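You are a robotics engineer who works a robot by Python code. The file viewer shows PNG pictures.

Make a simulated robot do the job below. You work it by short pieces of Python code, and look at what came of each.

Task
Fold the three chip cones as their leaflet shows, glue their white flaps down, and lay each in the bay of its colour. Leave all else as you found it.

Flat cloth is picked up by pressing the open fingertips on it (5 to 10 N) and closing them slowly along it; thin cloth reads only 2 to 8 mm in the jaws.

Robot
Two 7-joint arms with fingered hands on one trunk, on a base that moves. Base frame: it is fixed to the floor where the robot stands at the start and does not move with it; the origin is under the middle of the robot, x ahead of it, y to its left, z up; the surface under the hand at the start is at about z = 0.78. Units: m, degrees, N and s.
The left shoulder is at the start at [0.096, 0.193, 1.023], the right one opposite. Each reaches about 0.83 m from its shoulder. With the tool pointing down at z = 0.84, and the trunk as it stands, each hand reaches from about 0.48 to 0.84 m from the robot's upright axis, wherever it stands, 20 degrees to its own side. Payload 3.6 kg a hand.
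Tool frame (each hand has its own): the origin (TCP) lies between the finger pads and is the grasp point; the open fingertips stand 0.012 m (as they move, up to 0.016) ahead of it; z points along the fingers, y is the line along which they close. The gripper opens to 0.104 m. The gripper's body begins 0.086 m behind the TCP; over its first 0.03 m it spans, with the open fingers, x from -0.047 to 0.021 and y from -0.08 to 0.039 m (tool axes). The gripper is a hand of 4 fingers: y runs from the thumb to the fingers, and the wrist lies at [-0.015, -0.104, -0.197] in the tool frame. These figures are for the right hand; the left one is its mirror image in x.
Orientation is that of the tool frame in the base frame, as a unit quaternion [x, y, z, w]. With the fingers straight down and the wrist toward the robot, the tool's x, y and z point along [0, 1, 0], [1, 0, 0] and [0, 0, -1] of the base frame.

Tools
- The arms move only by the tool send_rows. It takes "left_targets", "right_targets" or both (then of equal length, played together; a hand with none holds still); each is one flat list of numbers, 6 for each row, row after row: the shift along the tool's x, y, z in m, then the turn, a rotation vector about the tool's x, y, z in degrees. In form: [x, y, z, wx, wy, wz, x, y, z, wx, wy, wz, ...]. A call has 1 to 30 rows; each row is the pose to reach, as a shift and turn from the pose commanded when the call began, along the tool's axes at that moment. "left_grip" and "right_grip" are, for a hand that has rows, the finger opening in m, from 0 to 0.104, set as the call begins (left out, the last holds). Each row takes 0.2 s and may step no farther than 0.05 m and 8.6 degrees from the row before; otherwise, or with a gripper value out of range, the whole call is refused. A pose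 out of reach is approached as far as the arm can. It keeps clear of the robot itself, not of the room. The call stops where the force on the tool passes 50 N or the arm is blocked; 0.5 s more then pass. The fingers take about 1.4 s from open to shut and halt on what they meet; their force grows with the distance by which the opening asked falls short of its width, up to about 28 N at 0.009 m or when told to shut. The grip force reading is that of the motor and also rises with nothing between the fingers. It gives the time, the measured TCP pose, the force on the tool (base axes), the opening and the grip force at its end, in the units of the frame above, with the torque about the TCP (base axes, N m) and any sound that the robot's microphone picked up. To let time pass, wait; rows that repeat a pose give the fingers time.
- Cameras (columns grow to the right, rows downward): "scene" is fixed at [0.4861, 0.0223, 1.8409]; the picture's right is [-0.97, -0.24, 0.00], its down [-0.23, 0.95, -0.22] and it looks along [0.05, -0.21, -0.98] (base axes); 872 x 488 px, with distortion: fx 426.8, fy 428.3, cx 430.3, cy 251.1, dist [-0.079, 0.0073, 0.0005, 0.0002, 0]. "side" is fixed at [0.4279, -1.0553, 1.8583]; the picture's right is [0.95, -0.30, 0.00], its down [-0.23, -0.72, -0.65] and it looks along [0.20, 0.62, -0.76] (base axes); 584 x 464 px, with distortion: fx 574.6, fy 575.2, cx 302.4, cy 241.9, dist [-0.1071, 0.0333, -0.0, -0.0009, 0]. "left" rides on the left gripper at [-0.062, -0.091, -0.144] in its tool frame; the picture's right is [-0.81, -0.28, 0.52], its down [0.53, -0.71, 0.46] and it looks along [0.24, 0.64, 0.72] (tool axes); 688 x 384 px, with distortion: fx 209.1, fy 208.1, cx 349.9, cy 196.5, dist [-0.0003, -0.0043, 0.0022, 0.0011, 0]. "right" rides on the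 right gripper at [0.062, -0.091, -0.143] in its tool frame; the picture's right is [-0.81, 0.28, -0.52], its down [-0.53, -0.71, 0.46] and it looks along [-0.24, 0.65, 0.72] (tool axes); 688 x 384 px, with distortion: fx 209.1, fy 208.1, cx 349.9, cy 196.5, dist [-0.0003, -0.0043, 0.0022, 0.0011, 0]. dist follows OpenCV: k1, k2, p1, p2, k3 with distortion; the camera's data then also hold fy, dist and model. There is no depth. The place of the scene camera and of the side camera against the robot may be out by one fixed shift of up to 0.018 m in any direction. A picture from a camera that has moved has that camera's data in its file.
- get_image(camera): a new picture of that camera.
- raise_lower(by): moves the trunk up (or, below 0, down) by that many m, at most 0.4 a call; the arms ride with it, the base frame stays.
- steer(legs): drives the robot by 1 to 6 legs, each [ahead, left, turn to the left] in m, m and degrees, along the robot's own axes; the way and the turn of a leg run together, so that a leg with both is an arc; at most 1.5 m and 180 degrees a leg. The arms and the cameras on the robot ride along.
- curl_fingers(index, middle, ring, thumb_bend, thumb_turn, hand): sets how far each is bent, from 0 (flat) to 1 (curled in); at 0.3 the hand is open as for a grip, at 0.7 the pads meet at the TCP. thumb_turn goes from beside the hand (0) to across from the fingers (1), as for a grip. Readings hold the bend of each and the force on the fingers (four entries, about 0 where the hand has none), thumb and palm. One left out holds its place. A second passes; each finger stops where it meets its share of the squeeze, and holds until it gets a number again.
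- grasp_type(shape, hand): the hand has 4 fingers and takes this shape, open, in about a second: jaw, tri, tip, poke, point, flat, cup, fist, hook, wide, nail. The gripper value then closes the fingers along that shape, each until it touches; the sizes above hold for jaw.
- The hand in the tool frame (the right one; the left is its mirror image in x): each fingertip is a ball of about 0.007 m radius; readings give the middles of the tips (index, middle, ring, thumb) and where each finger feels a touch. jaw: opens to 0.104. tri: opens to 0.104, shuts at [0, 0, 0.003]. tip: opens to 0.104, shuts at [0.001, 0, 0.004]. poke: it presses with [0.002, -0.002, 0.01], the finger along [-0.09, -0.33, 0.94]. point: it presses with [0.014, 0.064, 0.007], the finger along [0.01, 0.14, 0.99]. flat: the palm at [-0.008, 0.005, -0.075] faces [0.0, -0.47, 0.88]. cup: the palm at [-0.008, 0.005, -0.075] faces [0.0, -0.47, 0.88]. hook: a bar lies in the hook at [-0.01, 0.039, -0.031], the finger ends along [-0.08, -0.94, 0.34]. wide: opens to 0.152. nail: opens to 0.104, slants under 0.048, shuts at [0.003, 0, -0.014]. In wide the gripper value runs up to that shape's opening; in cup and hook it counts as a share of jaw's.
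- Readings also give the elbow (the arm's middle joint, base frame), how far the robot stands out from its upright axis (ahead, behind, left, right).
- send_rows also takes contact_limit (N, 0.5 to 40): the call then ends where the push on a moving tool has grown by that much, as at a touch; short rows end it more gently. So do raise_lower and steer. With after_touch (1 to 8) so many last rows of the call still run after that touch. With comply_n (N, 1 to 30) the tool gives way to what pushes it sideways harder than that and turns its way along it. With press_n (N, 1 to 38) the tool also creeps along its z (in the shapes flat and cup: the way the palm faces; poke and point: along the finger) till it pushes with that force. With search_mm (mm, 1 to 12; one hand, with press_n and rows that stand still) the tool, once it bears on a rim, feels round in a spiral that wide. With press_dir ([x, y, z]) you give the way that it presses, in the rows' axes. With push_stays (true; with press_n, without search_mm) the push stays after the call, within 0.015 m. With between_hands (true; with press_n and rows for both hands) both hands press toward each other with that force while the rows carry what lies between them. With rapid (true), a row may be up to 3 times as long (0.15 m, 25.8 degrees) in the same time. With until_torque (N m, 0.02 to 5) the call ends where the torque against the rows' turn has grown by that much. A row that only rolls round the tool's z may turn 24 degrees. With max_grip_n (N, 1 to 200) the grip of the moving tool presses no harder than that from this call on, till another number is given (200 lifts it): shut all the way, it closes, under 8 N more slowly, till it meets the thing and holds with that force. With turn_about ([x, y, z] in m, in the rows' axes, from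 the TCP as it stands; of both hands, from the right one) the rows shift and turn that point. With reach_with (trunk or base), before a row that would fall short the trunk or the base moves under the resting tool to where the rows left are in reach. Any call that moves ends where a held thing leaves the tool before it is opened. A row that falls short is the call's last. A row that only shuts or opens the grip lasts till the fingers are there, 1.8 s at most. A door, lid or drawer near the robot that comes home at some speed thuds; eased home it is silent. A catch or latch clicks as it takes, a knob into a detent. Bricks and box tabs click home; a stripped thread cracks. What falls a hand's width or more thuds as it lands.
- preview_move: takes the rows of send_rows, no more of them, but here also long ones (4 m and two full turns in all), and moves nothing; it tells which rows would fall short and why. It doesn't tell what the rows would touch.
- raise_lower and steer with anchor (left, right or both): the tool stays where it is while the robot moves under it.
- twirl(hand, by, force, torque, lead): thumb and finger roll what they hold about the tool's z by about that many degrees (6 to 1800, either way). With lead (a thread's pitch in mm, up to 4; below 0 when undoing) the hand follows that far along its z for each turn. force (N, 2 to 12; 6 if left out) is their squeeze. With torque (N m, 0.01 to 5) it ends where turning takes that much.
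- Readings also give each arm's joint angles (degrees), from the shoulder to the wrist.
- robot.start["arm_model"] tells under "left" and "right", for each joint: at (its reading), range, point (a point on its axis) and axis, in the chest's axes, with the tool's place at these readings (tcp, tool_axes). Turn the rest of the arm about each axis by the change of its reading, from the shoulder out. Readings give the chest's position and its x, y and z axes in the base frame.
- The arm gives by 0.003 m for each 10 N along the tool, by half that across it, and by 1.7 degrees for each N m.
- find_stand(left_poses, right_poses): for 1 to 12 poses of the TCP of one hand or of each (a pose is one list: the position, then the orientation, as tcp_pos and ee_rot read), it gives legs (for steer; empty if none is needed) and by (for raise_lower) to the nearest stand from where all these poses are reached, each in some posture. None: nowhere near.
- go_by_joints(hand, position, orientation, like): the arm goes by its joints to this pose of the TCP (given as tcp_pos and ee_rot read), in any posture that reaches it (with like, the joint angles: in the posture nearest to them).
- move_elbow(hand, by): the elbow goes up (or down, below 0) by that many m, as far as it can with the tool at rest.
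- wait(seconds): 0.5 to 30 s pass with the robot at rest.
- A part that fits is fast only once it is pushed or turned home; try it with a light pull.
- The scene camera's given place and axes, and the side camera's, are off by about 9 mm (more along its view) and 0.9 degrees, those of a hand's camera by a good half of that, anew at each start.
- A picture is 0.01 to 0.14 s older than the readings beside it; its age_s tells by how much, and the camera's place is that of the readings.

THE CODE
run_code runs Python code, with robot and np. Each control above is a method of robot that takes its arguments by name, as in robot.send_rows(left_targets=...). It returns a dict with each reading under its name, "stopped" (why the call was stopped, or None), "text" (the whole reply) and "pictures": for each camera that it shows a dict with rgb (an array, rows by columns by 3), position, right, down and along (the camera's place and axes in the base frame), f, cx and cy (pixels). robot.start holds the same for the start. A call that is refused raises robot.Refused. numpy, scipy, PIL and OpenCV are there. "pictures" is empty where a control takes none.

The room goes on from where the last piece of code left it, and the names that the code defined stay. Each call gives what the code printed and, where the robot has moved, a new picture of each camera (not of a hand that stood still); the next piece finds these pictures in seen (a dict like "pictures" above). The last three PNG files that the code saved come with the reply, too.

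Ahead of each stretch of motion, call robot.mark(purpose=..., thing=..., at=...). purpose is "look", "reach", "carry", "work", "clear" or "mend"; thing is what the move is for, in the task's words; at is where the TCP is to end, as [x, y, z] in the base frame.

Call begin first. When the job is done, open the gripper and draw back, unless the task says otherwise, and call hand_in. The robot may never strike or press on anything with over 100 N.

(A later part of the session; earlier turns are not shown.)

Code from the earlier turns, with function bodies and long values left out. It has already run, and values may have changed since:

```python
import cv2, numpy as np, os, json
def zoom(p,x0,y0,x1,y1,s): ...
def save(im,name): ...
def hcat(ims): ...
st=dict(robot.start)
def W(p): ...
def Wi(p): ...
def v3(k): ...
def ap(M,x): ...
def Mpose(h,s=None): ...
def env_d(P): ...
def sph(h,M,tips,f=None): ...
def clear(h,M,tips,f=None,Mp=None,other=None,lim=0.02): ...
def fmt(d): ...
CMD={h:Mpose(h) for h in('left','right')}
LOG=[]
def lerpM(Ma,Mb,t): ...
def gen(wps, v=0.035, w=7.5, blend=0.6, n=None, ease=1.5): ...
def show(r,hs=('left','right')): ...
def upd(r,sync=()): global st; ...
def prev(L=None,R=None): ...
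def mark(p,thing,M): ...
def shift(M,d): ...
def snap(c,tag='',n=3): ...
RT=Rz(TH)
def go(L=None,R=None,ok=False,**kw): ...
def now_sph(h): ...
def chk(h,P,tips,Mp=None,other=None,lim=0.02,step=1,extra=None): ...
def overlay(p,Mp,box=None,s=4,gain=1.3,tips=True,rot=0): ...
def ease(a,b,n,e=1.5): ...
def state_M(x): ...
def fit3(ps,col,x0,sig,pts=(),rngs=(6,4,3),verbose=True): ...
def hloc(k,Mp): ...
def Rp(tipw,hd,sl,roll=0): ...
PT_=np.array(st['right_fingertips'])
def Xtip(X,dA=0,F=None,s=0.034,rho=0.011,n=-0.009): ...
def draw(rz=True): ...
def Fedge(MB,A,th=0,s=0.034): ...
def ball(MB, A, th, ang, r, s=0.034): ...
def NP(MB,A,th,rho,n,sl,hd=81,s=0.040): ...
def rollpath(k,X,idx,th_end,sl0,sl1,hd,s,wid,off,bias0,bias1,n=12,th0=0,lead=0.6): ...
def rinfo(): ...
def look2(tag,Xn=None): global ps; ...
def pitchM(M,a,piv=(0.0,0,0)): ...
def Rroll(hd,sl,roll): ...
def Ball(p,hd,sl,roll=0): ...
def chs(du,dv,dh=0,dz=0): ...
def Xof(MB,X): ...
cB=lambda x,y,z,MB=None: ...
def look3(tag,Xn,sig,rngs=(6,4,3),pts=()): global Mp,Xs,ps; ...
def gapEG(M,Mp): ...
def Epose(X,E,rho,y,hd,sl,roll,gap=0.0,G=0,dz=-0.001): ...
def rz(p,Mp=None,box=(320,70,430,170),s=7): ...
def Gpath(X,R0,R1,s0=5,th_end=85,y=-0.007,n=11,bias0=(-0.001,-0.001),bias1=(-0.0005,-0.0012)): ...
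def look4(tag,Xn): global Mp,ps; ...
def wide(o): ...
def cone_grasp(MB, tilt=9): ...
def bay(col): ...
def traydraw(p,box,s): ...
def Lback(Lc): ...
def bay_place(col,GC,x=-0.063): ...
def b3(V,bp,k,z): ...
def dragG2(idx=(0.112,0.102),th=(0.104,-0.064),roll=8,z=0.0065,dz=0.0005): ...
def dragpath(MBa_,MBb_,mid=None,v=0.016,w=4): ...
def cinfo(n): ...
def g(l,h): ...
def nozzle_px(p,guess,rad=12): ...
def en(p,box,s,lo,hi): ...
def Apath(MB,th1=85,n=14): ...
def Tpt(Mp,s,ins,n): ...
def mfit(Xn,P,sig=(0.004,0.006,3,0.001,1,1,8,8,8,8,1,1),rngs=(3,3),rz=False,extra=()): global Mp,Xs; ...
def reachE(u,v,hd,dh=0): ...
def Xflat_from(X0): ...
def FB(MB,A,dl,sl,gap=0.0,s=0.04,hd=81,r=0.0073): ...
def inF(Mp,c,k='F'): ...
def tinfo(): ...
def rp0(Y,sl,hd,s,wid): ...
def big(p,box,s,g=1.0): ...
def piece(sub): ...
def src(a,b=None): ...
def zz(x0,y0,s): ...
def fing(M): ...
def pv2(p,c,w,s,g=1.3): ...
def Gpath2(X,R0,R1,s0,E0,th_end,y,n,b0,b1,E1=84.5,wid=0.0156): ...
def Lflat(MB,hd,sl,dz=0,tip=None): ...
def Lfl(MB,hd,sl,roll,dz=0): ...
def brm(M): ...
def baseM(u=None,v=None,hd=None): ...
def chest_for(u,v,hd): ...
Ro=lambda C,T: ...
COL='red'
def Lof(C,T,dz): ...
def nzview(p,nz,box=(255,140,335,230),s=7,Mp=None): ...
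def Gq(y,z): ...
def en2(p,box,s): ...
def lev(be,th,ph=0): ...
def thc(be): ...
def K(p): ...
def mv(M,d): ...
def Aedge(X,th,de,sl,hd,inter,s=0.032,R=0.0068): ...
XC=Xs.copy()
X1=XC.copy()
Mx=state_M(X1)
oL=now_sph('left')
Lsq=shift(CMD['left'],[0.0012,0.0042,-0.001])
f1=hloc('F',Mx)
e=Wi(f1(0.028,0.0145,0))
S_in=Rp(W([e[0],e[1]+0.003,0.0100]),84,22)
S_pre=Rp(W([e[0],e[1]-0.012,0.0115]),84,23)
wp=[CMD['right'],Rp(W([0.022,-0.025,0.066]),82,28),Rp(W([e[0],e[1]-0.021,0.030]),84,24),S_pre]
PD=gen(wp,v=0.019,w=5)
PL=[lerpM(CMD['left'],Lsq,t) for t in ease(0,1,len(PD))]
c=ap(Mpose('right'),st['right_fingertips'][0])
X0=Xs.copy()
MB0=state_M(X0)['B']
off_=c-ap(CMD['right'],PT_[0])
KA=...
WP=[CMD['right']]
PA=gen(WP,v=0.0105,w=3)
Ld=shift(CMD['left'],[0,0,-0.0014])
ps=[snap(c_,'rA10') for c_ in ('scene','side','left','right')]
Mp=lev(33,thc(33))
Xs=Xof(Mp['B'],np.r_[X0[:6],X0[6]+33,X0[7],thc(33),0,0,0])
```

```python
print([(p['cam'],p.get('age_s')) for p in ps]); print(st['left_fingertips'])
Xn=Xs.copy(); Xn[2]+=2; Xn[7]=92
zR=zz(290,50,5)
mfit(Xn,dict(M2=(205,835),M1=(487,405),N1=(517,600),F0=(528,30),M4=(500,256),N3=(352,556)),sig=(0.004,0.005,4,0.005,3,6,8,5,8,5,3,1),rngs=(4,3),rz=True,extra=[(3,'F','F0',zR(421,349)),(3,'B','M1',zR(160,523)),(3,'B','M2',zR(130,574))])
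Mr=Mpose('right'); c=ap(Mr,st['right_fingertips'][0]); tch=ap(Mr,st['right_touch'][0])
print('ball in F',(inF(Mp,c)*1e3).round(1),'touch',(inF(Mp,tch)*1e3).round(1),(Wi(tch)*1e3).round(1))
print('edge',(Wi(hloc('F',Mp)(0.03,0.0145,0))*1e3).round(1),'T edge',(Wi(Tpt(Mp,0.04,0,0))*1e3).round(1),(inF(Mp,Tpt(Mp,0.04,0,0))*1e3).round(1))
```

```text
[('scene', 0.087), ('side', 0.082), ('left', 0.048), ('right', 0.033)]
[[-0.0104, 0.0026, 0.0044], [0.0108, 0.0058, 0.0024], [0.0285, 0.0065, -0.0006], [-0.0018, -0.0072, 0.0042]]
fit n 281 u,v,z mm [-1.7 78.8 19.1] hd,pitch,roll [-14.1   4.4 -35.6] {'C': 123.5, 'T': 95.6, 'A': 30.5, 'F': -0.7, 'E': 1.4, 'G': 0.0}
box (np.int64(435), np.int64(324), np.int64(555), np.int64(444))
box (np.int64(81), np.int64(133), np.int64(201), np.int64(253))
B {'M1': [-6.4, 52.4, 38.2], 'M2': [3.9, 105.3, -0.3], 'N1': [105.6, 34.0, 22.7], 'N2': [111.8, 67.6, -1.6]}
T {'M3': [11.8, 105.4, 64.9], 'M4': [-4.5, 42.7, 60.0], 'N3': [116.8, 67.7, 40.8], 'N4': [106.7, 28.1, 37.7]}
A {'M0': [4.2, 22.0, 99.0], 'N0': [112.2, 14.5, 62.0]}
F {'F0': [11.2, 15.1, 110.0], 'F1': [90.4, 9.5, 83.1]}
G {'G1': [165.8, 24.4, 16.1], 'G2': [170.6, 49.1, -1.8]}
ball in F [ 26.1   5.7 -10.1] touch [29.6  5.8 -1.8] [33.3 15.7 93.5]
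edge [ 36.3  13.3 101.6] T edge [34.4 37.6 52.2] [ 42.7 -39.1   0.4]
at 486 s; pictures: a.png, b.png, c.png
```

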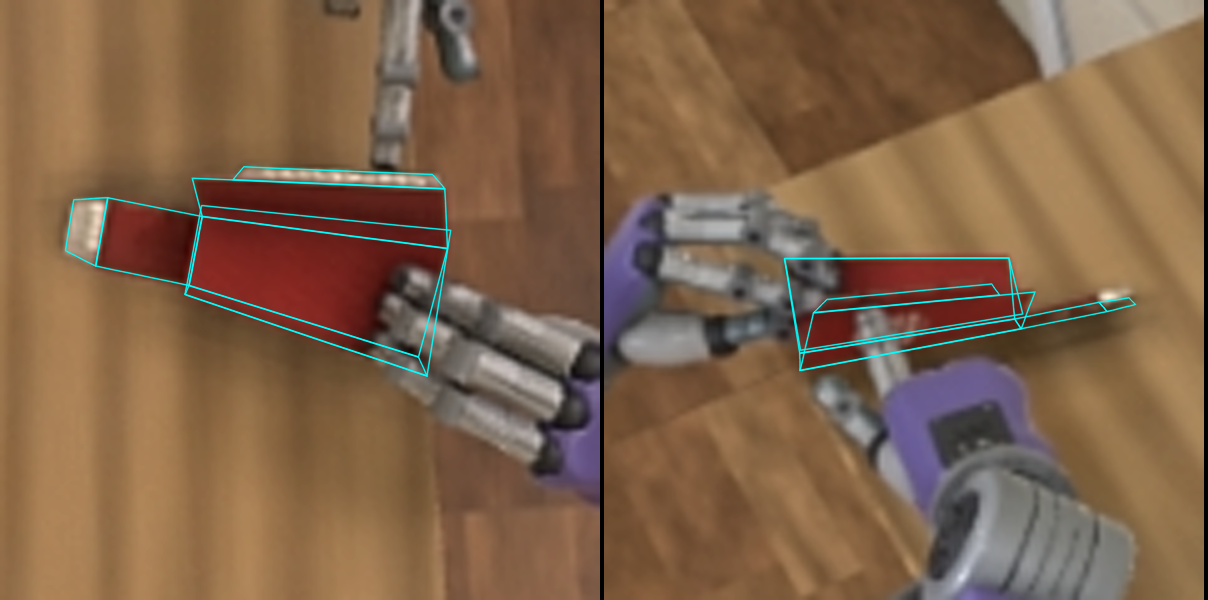

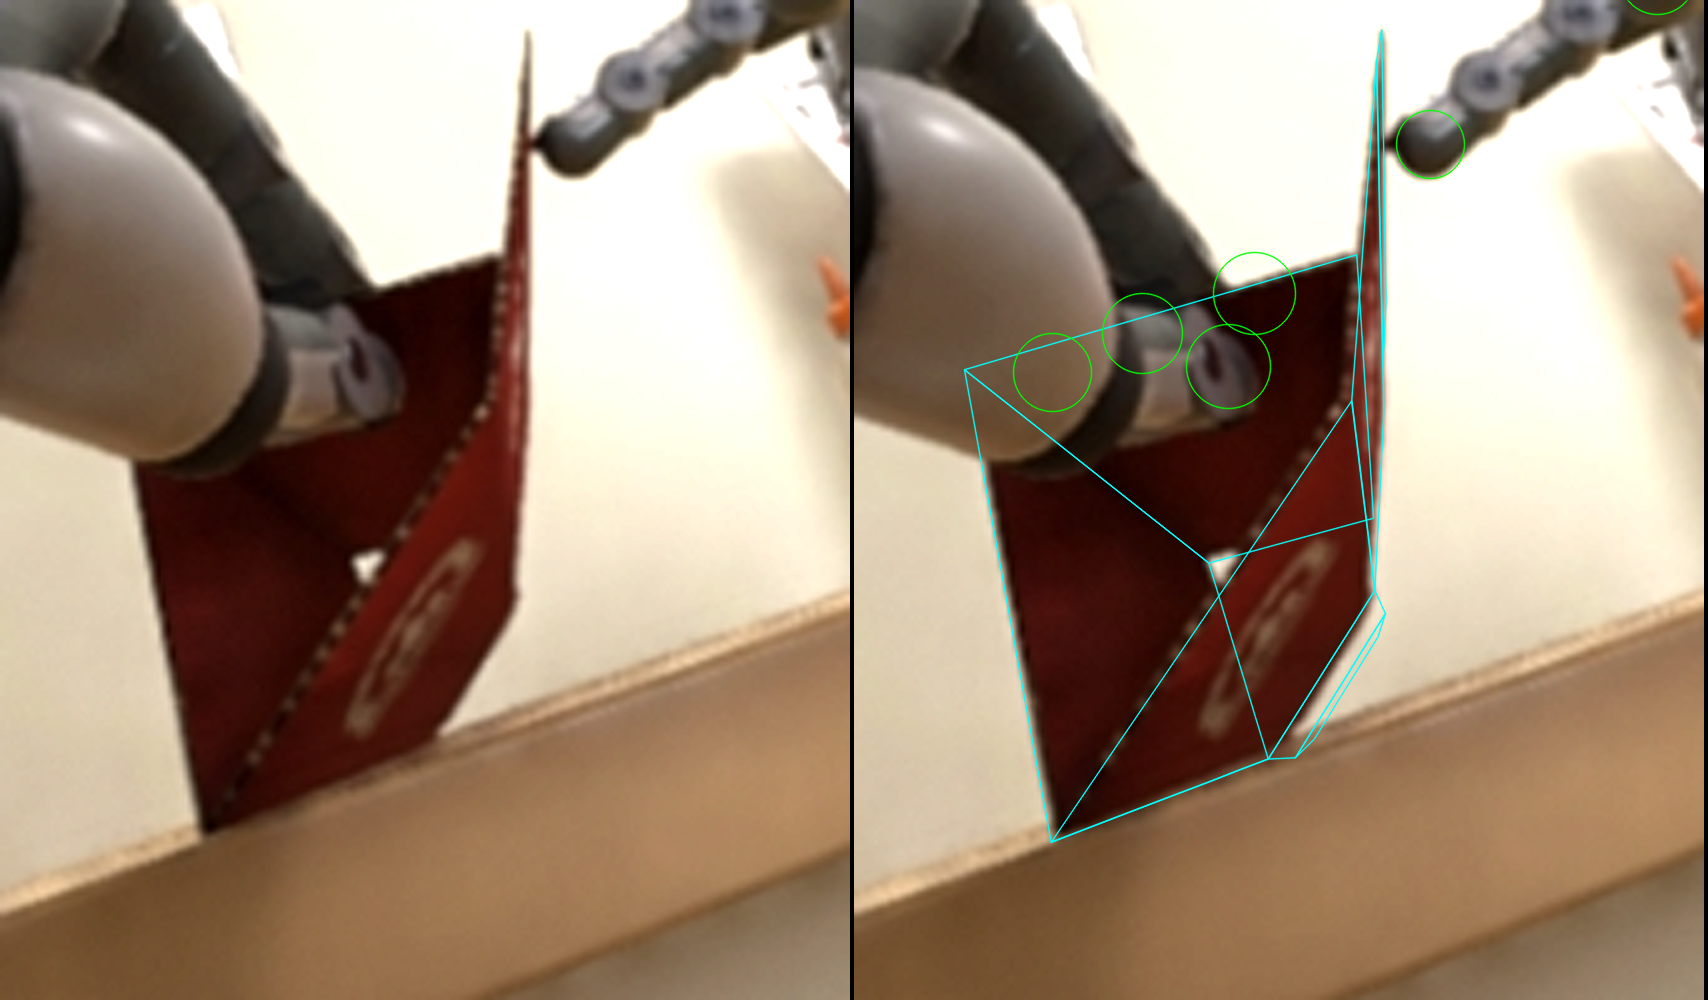

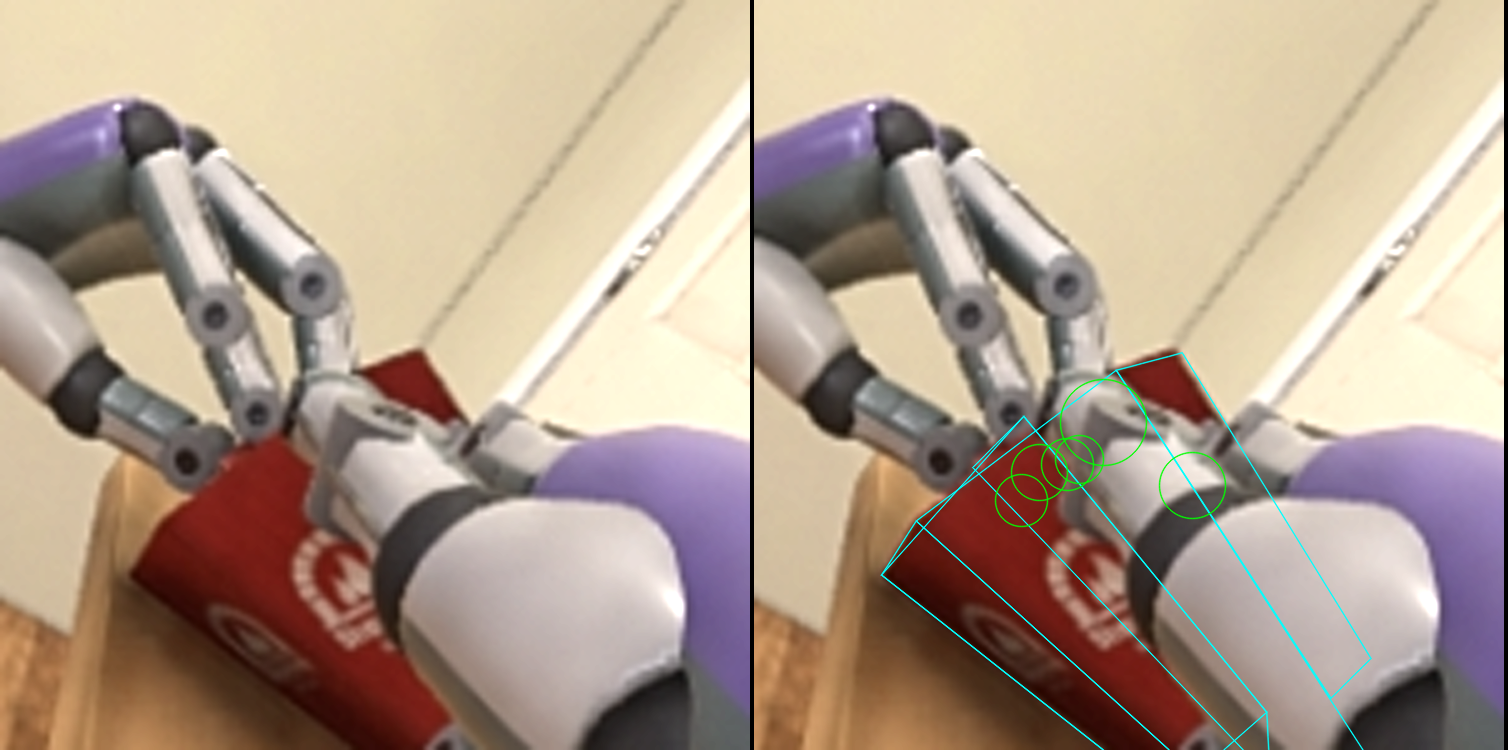

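```python
fF=hloc('F',Mp); b0=inF(Mp,c); Rc=CMD['right']
M1_=mv(Rc,fF(b0[0]+0.002,b0[1]+0.0065,b0[2]+0.0015)-fF(*b0))
PUp=gen([Rc,M1_],n=4)+[M1_]; print((Wi(ap(Rc,PT_[0]))*1e3).round(1),(Wi(ap(M1_,PT_[0]))*1e3).round(1))
mark('mend','red chip cone: fold side up',M1_)
r=go(R=PUp); tinfo(); show(r,('left',)); print(st['left_fingertips'])
ps=[snap(c_,'rA11') for c_ in ('scene','side','left','right')]
draw(rz=True)
```

```text
[28.2  8.4 93.9] [32.1  6.6 99.4]
t 487.7 stopped: None
 right: uvz [ 32.5 -70.1  34.7] err [ 0.2  0.8 -1.6] 0.2deg F [-0.4 -1.4  0. ] open 0.0378 grip 0.5 ff [0.8, 0.1, 0.1, 0.0, 0.0, 0.1] q [102, 37, -65, 85, 108, -47, -44] el [-186. -446.  144.]
  left_touch: [[-0.0093, -0.0004, 0.0046], [0.0112, 0.0015, 0.0031], [0.028, 0.0029, -0.0005], [-0.0006, -0.0013, 0.0032]] | right_touch: [[0.008, 0.103, -0.0225], -, -, -] | right joints allow a turn about the tool's z of: [20.0, -120.0]
ball [32.6  7.5 96.6] tip [ 0.012   0.0956 -0.0241] ff 0.8 touch along/up/side 7.3 2.1 -4.0
t 487.7 stopped: None
 left: uvz [14.  67.5 62. ] err [-0.6 -0.   0.8] 0.2deg F [0.  1.6 3.1] open 0.0 grip 17.9 ff [13.4, 4.5, 4.6, 0.1, 19.3, 0.0] q [94, 56, -94, 98, -102, -56, 172] el [-370.  327.  130.]
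  left_touch: [[-0.0093, -0.0004, 0.0046], [0.0112, 0.0015, 0.0031], [0.028, 0.0029, -0.0005], [-0.0006, -0.0013, 0.0032]] | right_touch: [[0.008, 0.103, -0.0225], -, -, -] | right joints allow a turn about the tool's z of: [20.0, -120.0]
[[-0.0084, 0.0026, 0.0044], [0.0108, 0.0058, 0.0024], [0.0285, 0.0065, -0.0006], [0.0002, -0.006, 0.0036]]
box (np.int64(435), np.int64(324), np.int64(555), np.int64(444))
box (np.int64(81), np.int64(133), np.int64(201), np.int64(253))
B {'M1': [-6.4, 52.4, 38.2], 'M2': [3.9, 105.3, -0.3], 'N1': [105.6, 34.0, 22.7], 'N2': [111.8, 67.6, -1.6]}
T {'M3': [11.8, 105.4, 64.9], 'M4': [-4.5, 42.7, 60.0], 'N3': [116.8, 67.7, 40.8], 'N4': [106.7, 28.1, 37.7]}
A {'M0': [4.2, 22.0, 99.0], 'N0': [112.2, 14.5, 62.0]}
F {'F0': [11.2, 15.1, 110.0], 'F1': [90.4, 9.5, 83.1]}
G {'G1': [165.8, 24.4, 16.1], 'G2': [170.6, 49.1, -1.8]}
at 488 s; pictures: scene, right, side, a.png, b.png, c.png
```

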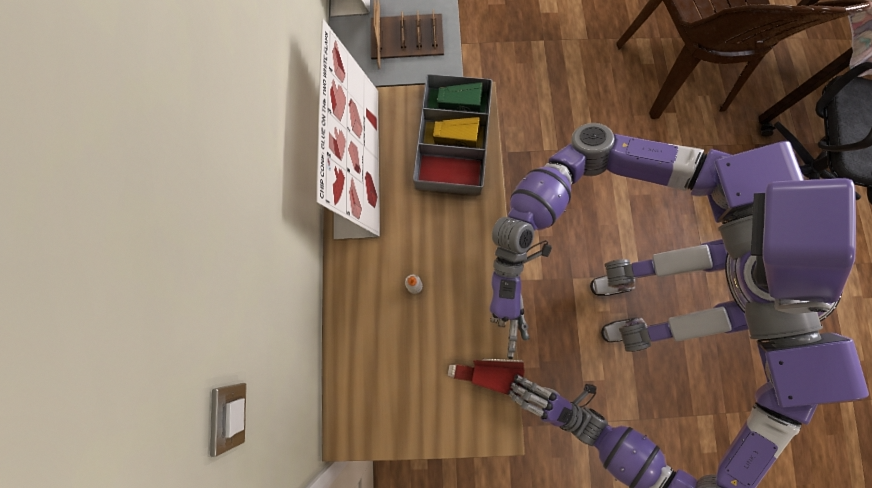

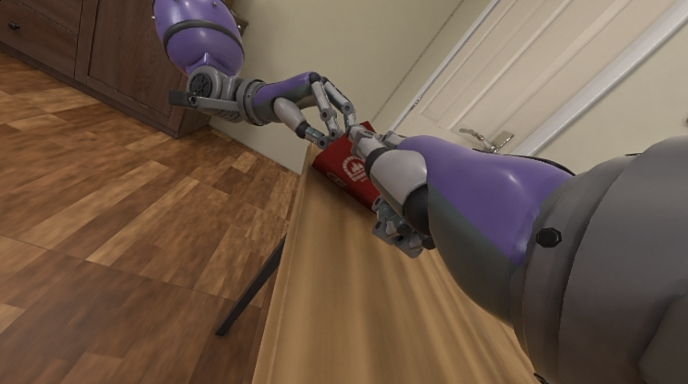

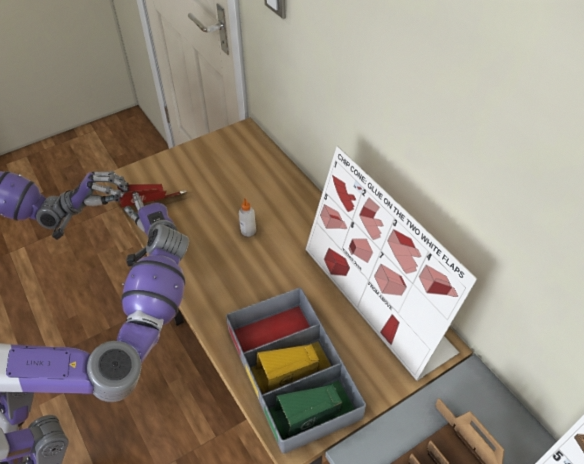

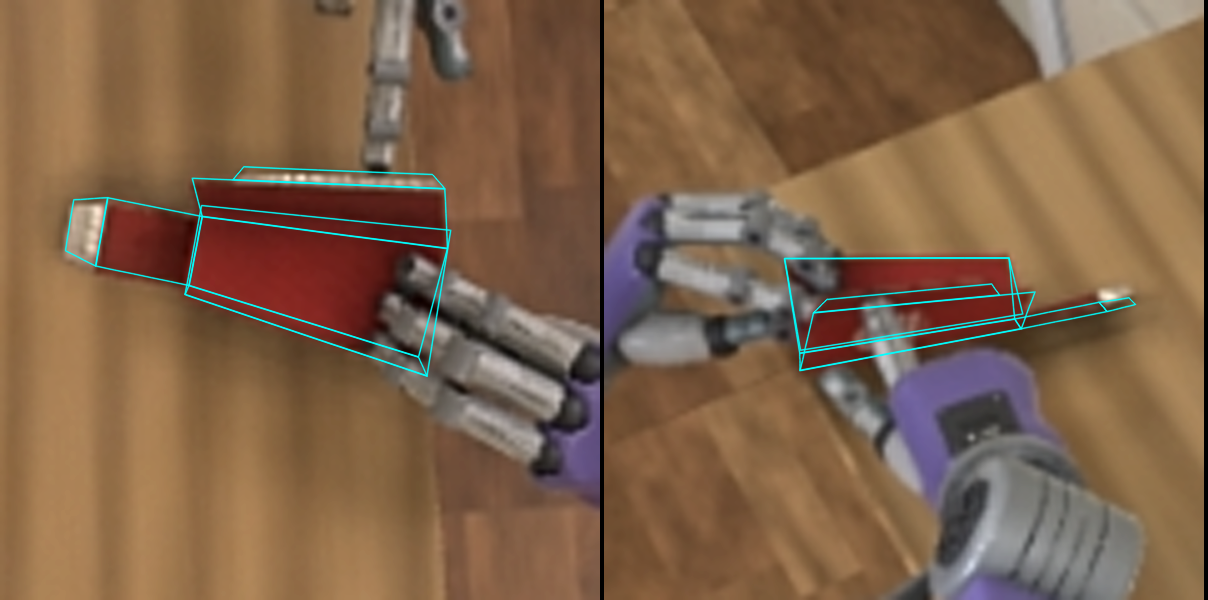

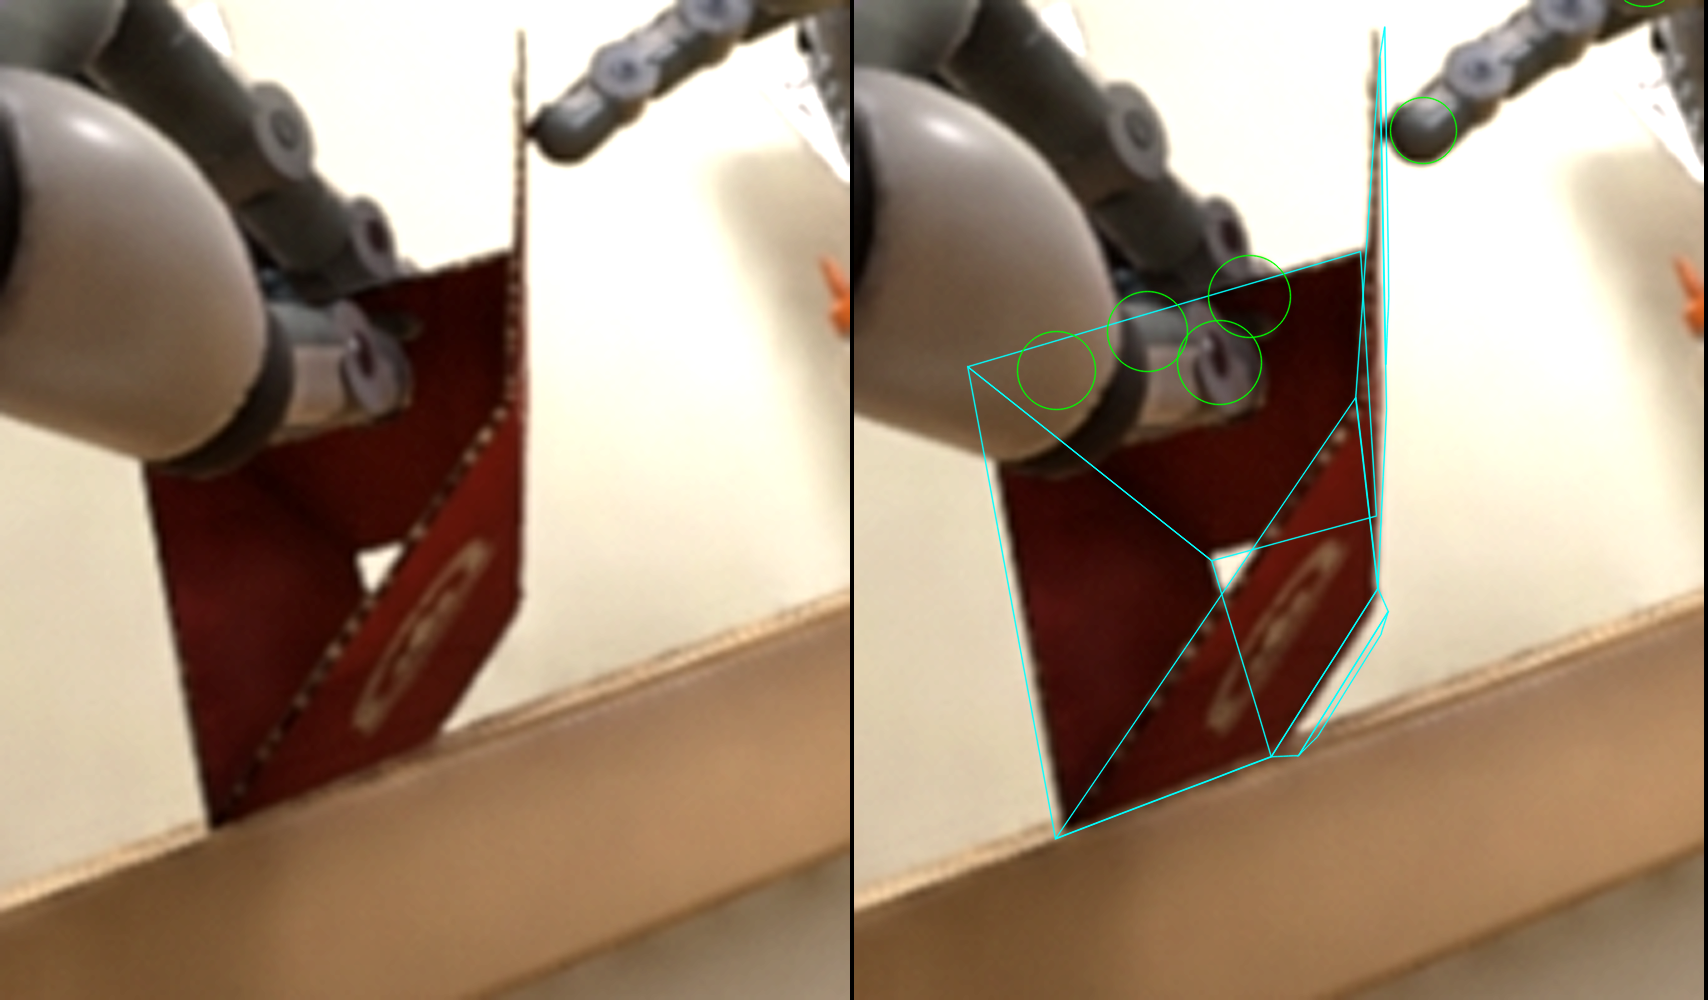

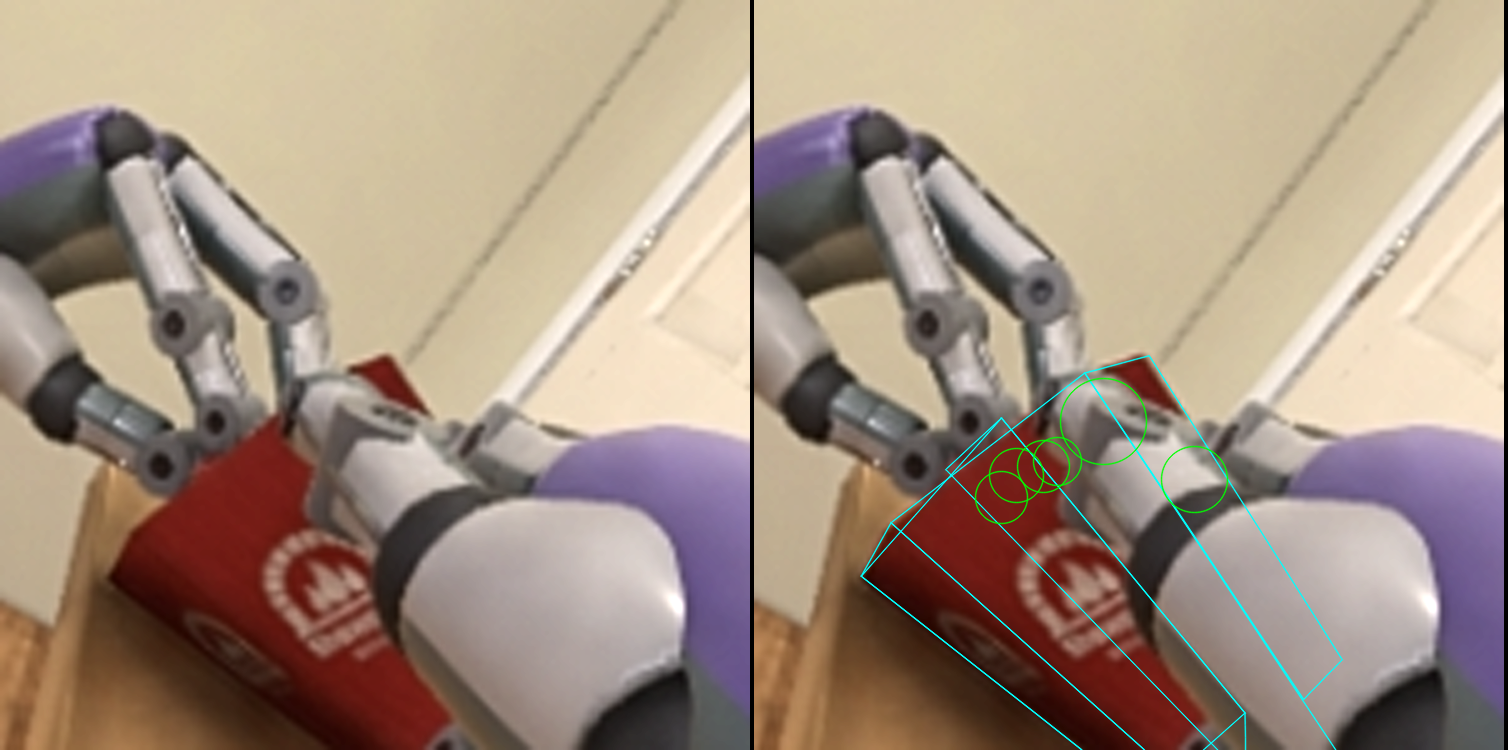

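```python
pl0=ps[2]
mark('mend','red chip cone: hold top',Mpose('left'))
r=go(L=[CMD['left']]*3,left_grip=0,max_grip_n=12); print(st['left_fingertips']); tinfo()
pl1=snap('left','rA12')
r=upd(robot.wait(seconds=0.5)); show(r,('left',)); print(st['left_fingertips']); tinfo()
ps=[snap(c_,'rA13') for c_ in ('scene','side','left','right')]
bx=(310,165,410,285)
save(hcat([np.clip(zoom(p,*bx,6)*1.7,0,255).astype(np.uint8) for p in (pl0,pl1,ps[2])]),'c.png')
```

```text
t 488.8 stopped: None
 left: uvz [14.5 68.8 62.3] err [-0.1  1.3  1.1] 0.2deg F [-1.5  1.3  1.6] open 0.0 grip 12.3 ff [9.8, 3.0, 3.2, 0.0, 13.8, 0.0] q [94, 56, -94, 98, -102, -56, 172] el [-370.  327.  130.]
  left_mean force: [-0.03, 0.79, 3.13] | left_touch: [[-0.0072, -0.0022, 0.0044], [0.0122, 0.0013, 0.0028], [0.0287, 0.0026, 0.001], [-0.0012, -0.0029, 0.0043]] | right_mean force: [-0.29, -0.77, -0.49] | right_touch: [[0.0081, 0.1037, -0.0229], -, -, -] | left joints allow a turn about the tool's z of: [130.0, -200.0]
[[-0.0075, 0.002, 0.0036], [0.0108, 0.0058, 0.0024], [0.0286, 0.0078, 0.0002], [0.0008, -0.0076, 0.0043]]
ball [33.   7.3 96.9] tip [ 0.0118  0.0956 -0.0239] ff 0.5 touch along/up/side 7.6 2.9 -3.7
t 489.6 stopped: None
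 left: uvz [14.6 68.6 62.3] err [-0.1  1.1  1.1] 0.2deg F [-0.6  1.6  2.6] open 0.0 grip 12.3 ff [10.6, 2.9, 2.9, 0.0, 13.6, 0.0] q [94, 56, -94, 98, -102, -56, 172] el [-370.  327.  130.]
  left_mean force: [-0.34, 0.8, 3.09] | left_touch: [[-0.0059, -0.002, 0.0043], [0.0119, 0.0007, 0.0023], [0.0283, 0.0024, 0.0], [0.0001, -0.0013, 0.0043]] | right_mean force: [0.4, -0.34, -0.11] | right_touch: [[0.0078, 0.1041, -0.0226], -, -, -]
[[-0.0073, 0.0032, 0.004], [0.0108, 0.0058, 0.0024], [0.0286, 0.0078, 0.0002], [-0.0003, -0.0076, 0.0027]]
ball [33.1  7.2 96.7] tip [ 0.0118  0.0956 -0.0239] ff 0.6 touch along/up/side 8.1 2.9 -4.0
at 490 s; pictures: scene, side, c.png
```

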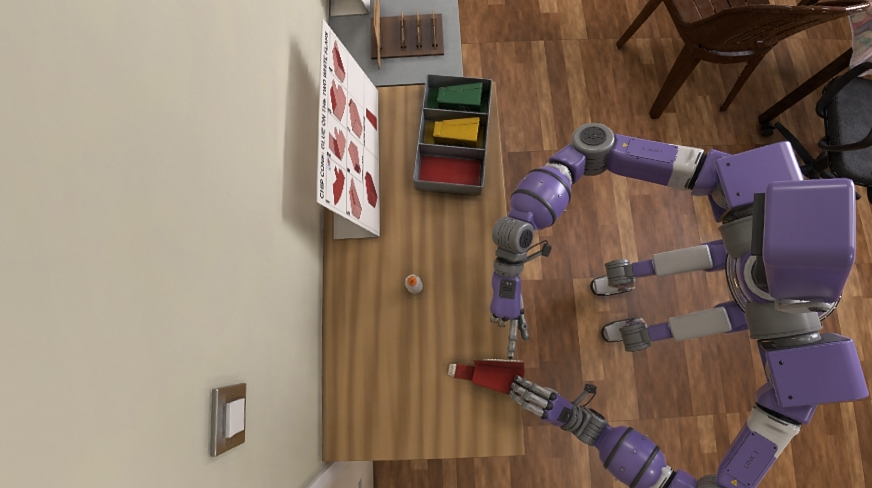

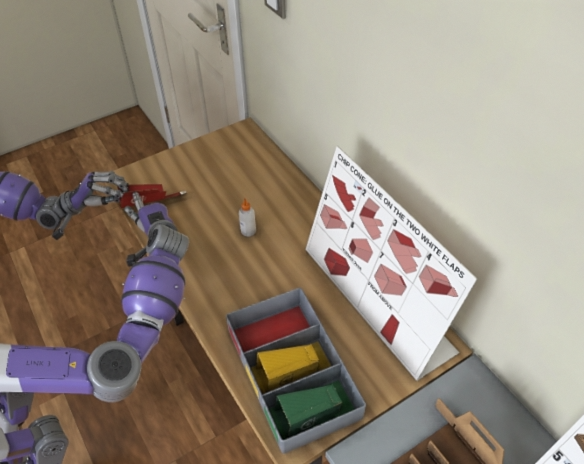

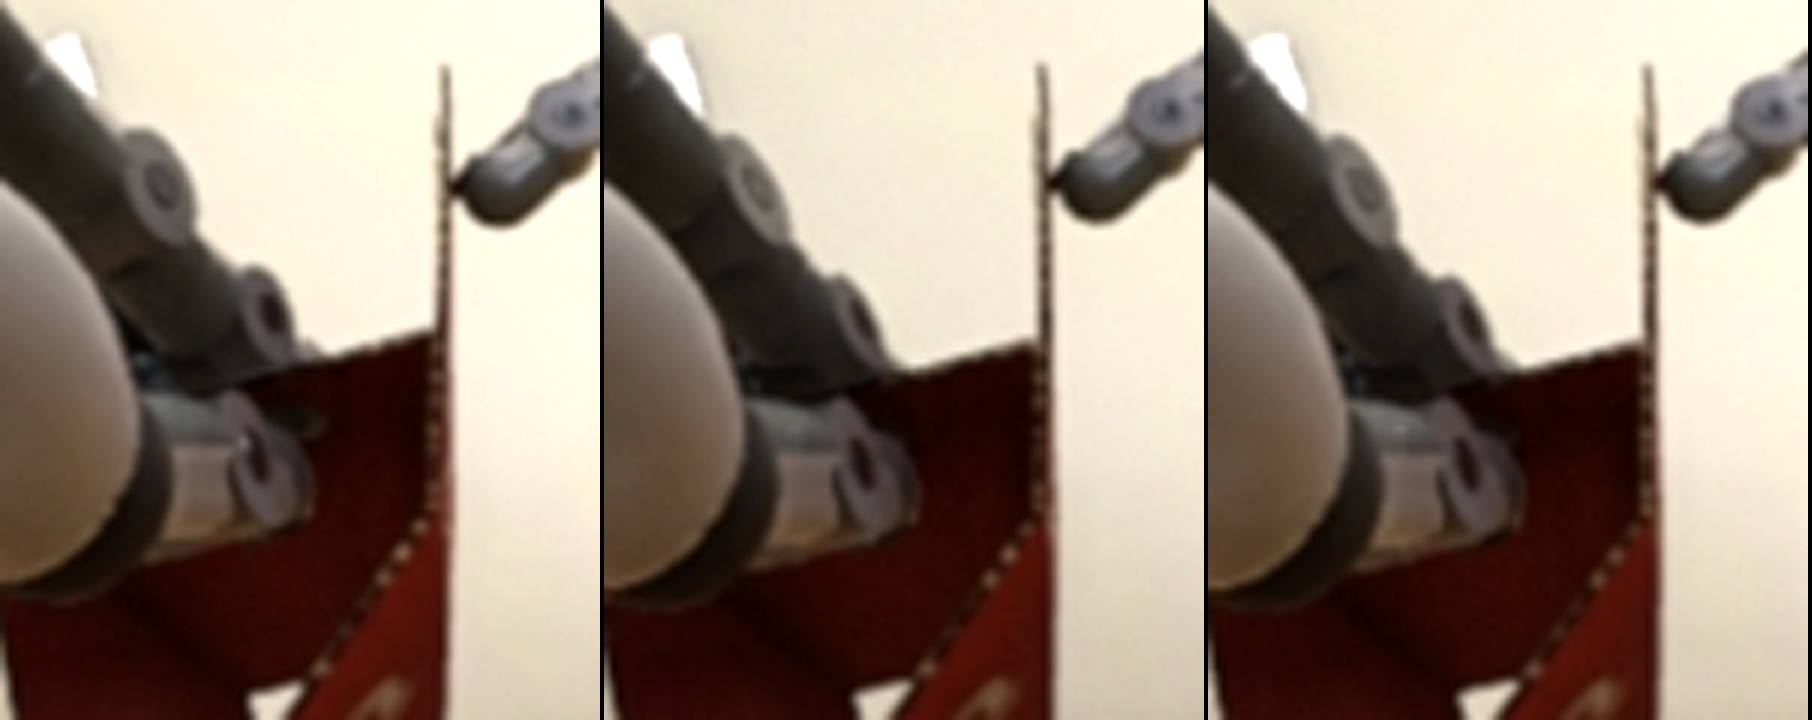

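```python
Xn=Xs.copy()
Xs=fit3(ps,COL,Xn,(0.003,0.004,2,0.003,2,4,6,5,6,4,3,1),rngs=(3,2),pts=[(2,'F','F0',zz(310,165,6)(1647-1208,63))]); Mp=state_M(Xs); draw(rz=False)
bxr=(335,105,405,175)
save(hcat([np.clip(zoom(ps[3],*bxr,12),0,255).astype(np.uint8),overlay(ps[3],Mp,box=bxr,s=12,gain=1.0)]),'c.png')
Mr=Mpose('right'); c=ap(Mr,st['right_fingertips'][0]); tch=ap(Mr,st['right_touch'][0])
print('ball in F',(inF(Mp,c)*1e3).round(1),'touch',(inF(Mp,tch)*1e3).round(1),(Wi(tch)*1e3).round(1))
print('edge',(Wi(hloc('F',Mp)(0.03,0.0145,0))*1e3).round(1),'T edge',(Wi(Tpt(Mp,0.04,0,0))*1e3).round(1),(inF(Mp,Tpt(Mp,0.04,0,0))*1e3).round(1))
```

```text
fit n 273 u,v,z mm [-2.5 77.6 19.7] hd,pitch,roll [-13.8   4.7 -35.9] {'C': 123.6, 'T': 95.1, 'A': 33.0, 'F': -0.6, 'E': 2.9, 'G': 0.0}
box (np.int64(435), np.int64(323), np.int64(555), np.int64(443))
box (np.int64(81), np.int64(133), np.int64(201), np.int64(253))
B {'M1': [-7.0, 51.2, 38.9], 'M2': [2.8, 104.1, 0.2], 'N1': [105.0, 33.4, 22.8], 'N2': [110.9, 66.9, -1.6]}
T {'M3': [11.0, 104.3, 65.3], 'M4': [-4.8, 41.5, 61.1], 'N3': [116.1, 67.1, 40.8], 'N4': [106.3, 27.4, 38.1]}
A {'M0': [4.7, 23.7, 100.9], 'N0': [112.3, 15.7, 62.9]}
F {'F0': [11.9, 17.5, 112.1], 'F1': [90.9, 11.5, 84.5]}
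G {'G1': [165.5, 24.9, 17.2], 'G2': [170.0, 49.6, -0.9]}
ball in F [ 29.2  11.  -10.9] touch [32.8 11.4 -2.1] [38.3 14.8 99. ]
edge [ 36.9  15.6 103.5] T edge [34.1 36.6 53.1] [ 42.6 -38.7  -0.4]
at 490 s; pictures: a.png, b.png, c.png
```

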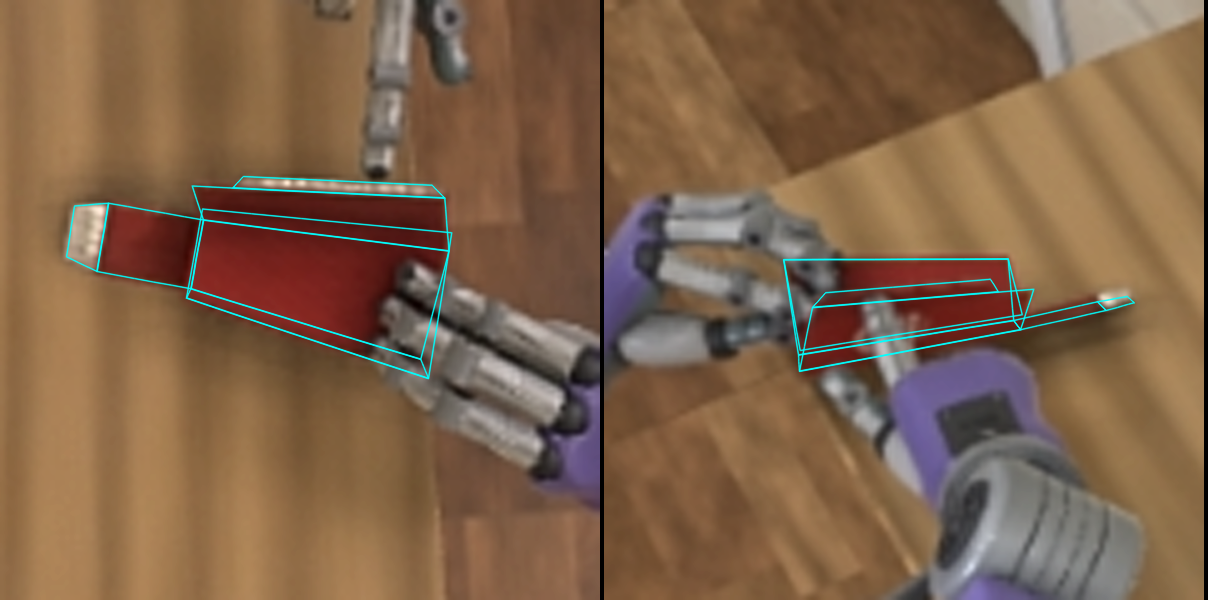

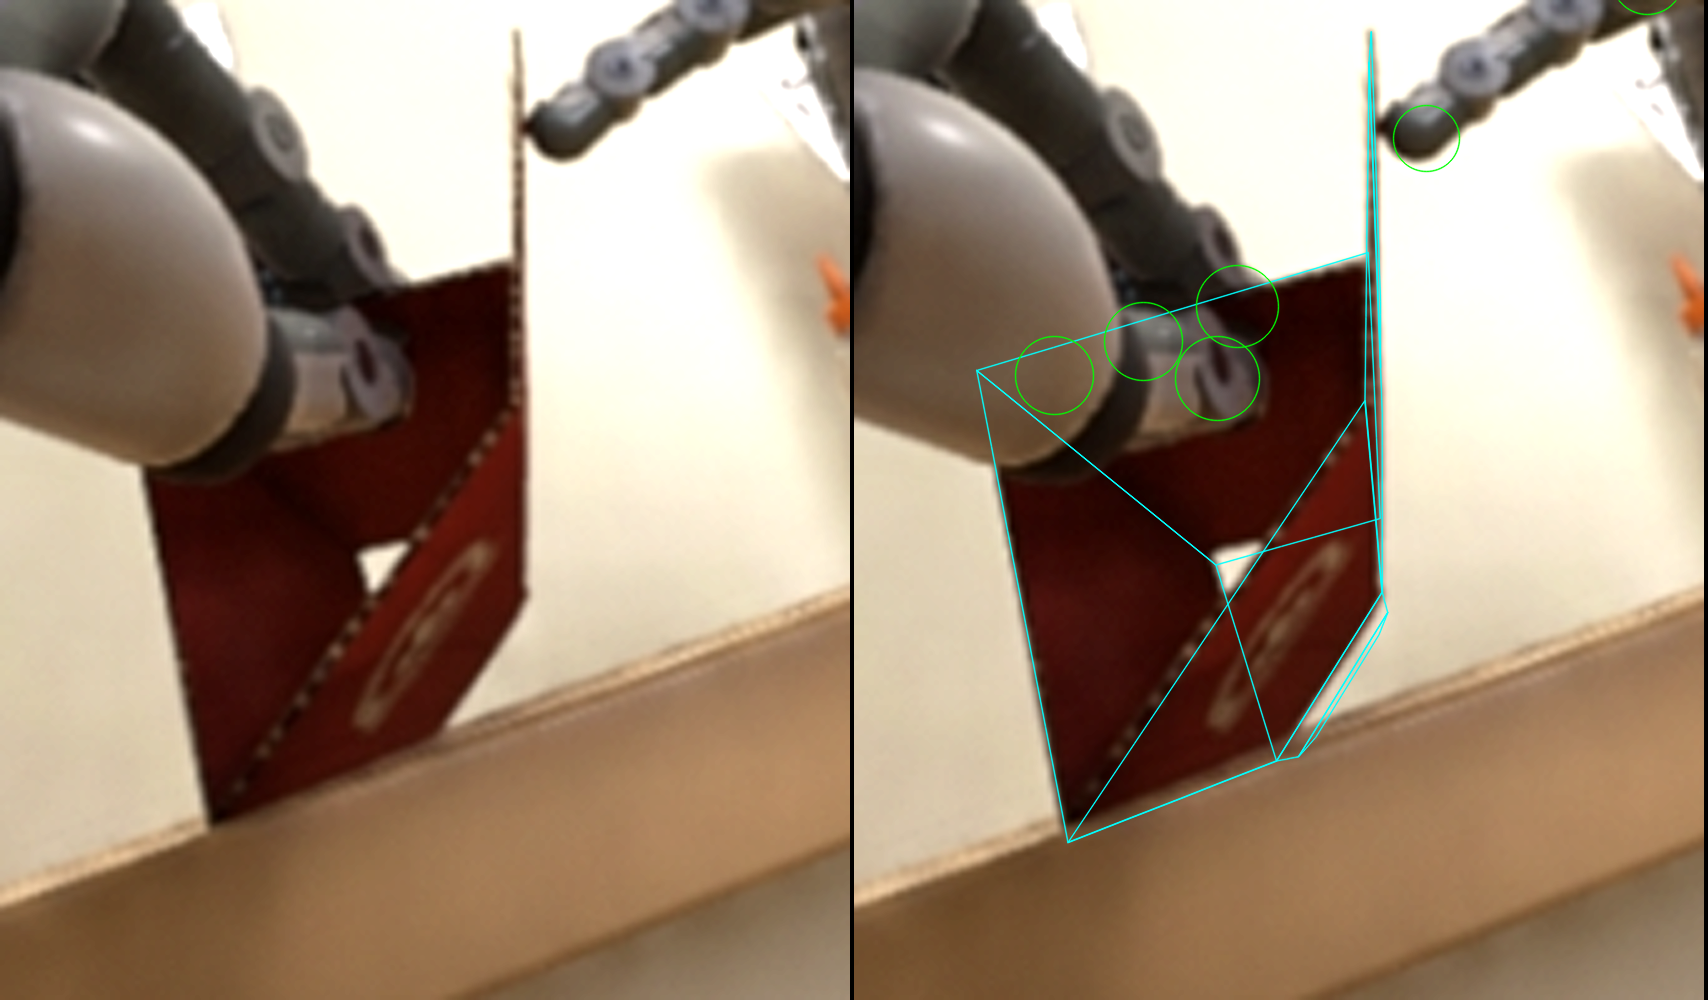

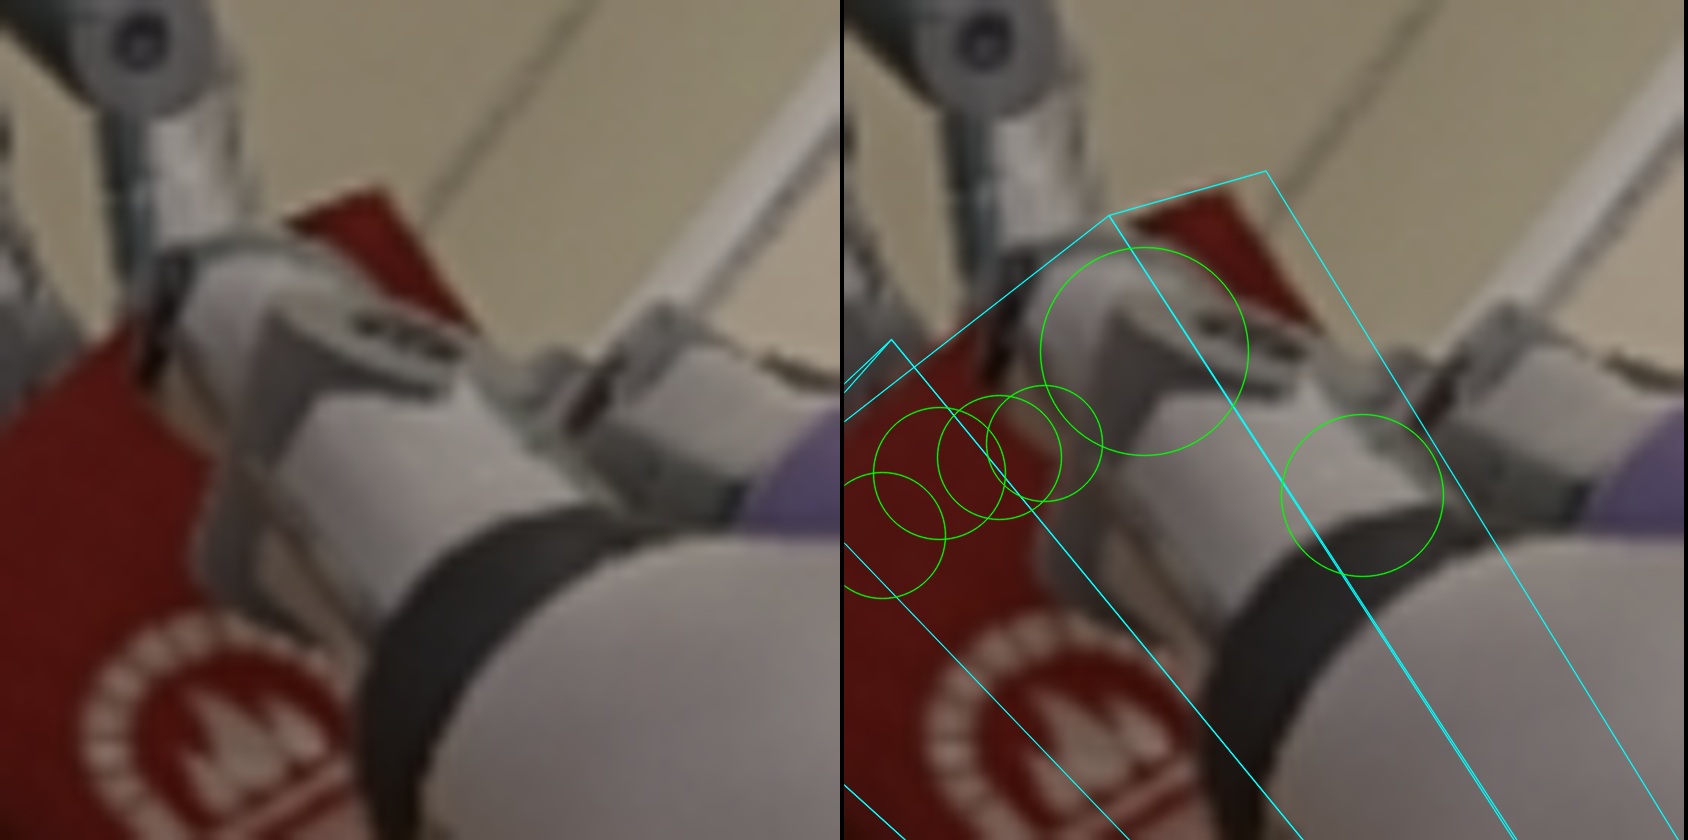

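```python
fF=hloc('F',Mp); b0=inF(Mp,c); Rc=CMD['right']
M1_=mv(Rc,fF(b0[0],b0[1]+0.0036,b0[2]+0.0017)-fF(*b0))
PUp=gen([Rc,M1_],n=3); print((Wi(ap(Rc,PT_[0]))*1e3).round(1),(Wi(ap(M1_,PT_[0]))*1e3).round(1))
mark('mend','red chip cone: fold side up',M1_)
r=go(R=PUp); tinfo(); print(st['left_fingertips'])
ps=[snap(c_,'rA14') for c_ in ('scene','side','left','right')]
save(hcat([np.clip(zoom(ps[2],355,165,425,235,12)*1.7,0,255).astype(np.uint8),np.clip(zoom(ps[3],*bxr,12),0,255).astype(np.uint8)]),'c.png')
Mr=Mpose('right'); c=ap(Mr,st['right_fingertips'][0]); print('ball in F',(inF(Mp,c)*1e3).round(1))
```

```text
[32.1  6.6 99.4] [ 33.4   6.6 103.1]
t 490.5 stopped: None
 right: uvz [ 34.2 -71.1  39.1] err [ 0.5 -0.2 -1. ] 0.2deg F [ 0.3 -0.1  0.2] open 0.0382 grip 0.4 ff [0.5, 0.1, 0.1, 0.0, 0.0, 0.0] q [103, 37, -65, 85, 108, -47, -44] el [-185. -453.  144.]
  left_touch: [[-0.0065, -0.0005, 0.0042], [0.0121, 0.0004, 0.0027], [0.0281, 0.0033, -0.0002], [0.0008, -0.0021, 0.0045]] | right_touch: [[0.0157, 0.1026, -0.023], -, -, -] | right joints allow a turn about the tool's z of: [20.0, -120.0]
ball [ 33.9   5.8 100.4] tip [ 0.0123  0.0946 -0.0239] ff 0.5 touch along/up/side 7.5 3.0 3.4
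[[-0.0073, 0.0032, 0.004], [0.0108, 0.0058, 0.0024], [0.0286, 0.0078, 0.0002], [-0.0003, -0.0076, 0.0027]]
ball in F [ 28.9  15.2 -10.6]
at 491 s; pictures: scene, right, side, c.png
```

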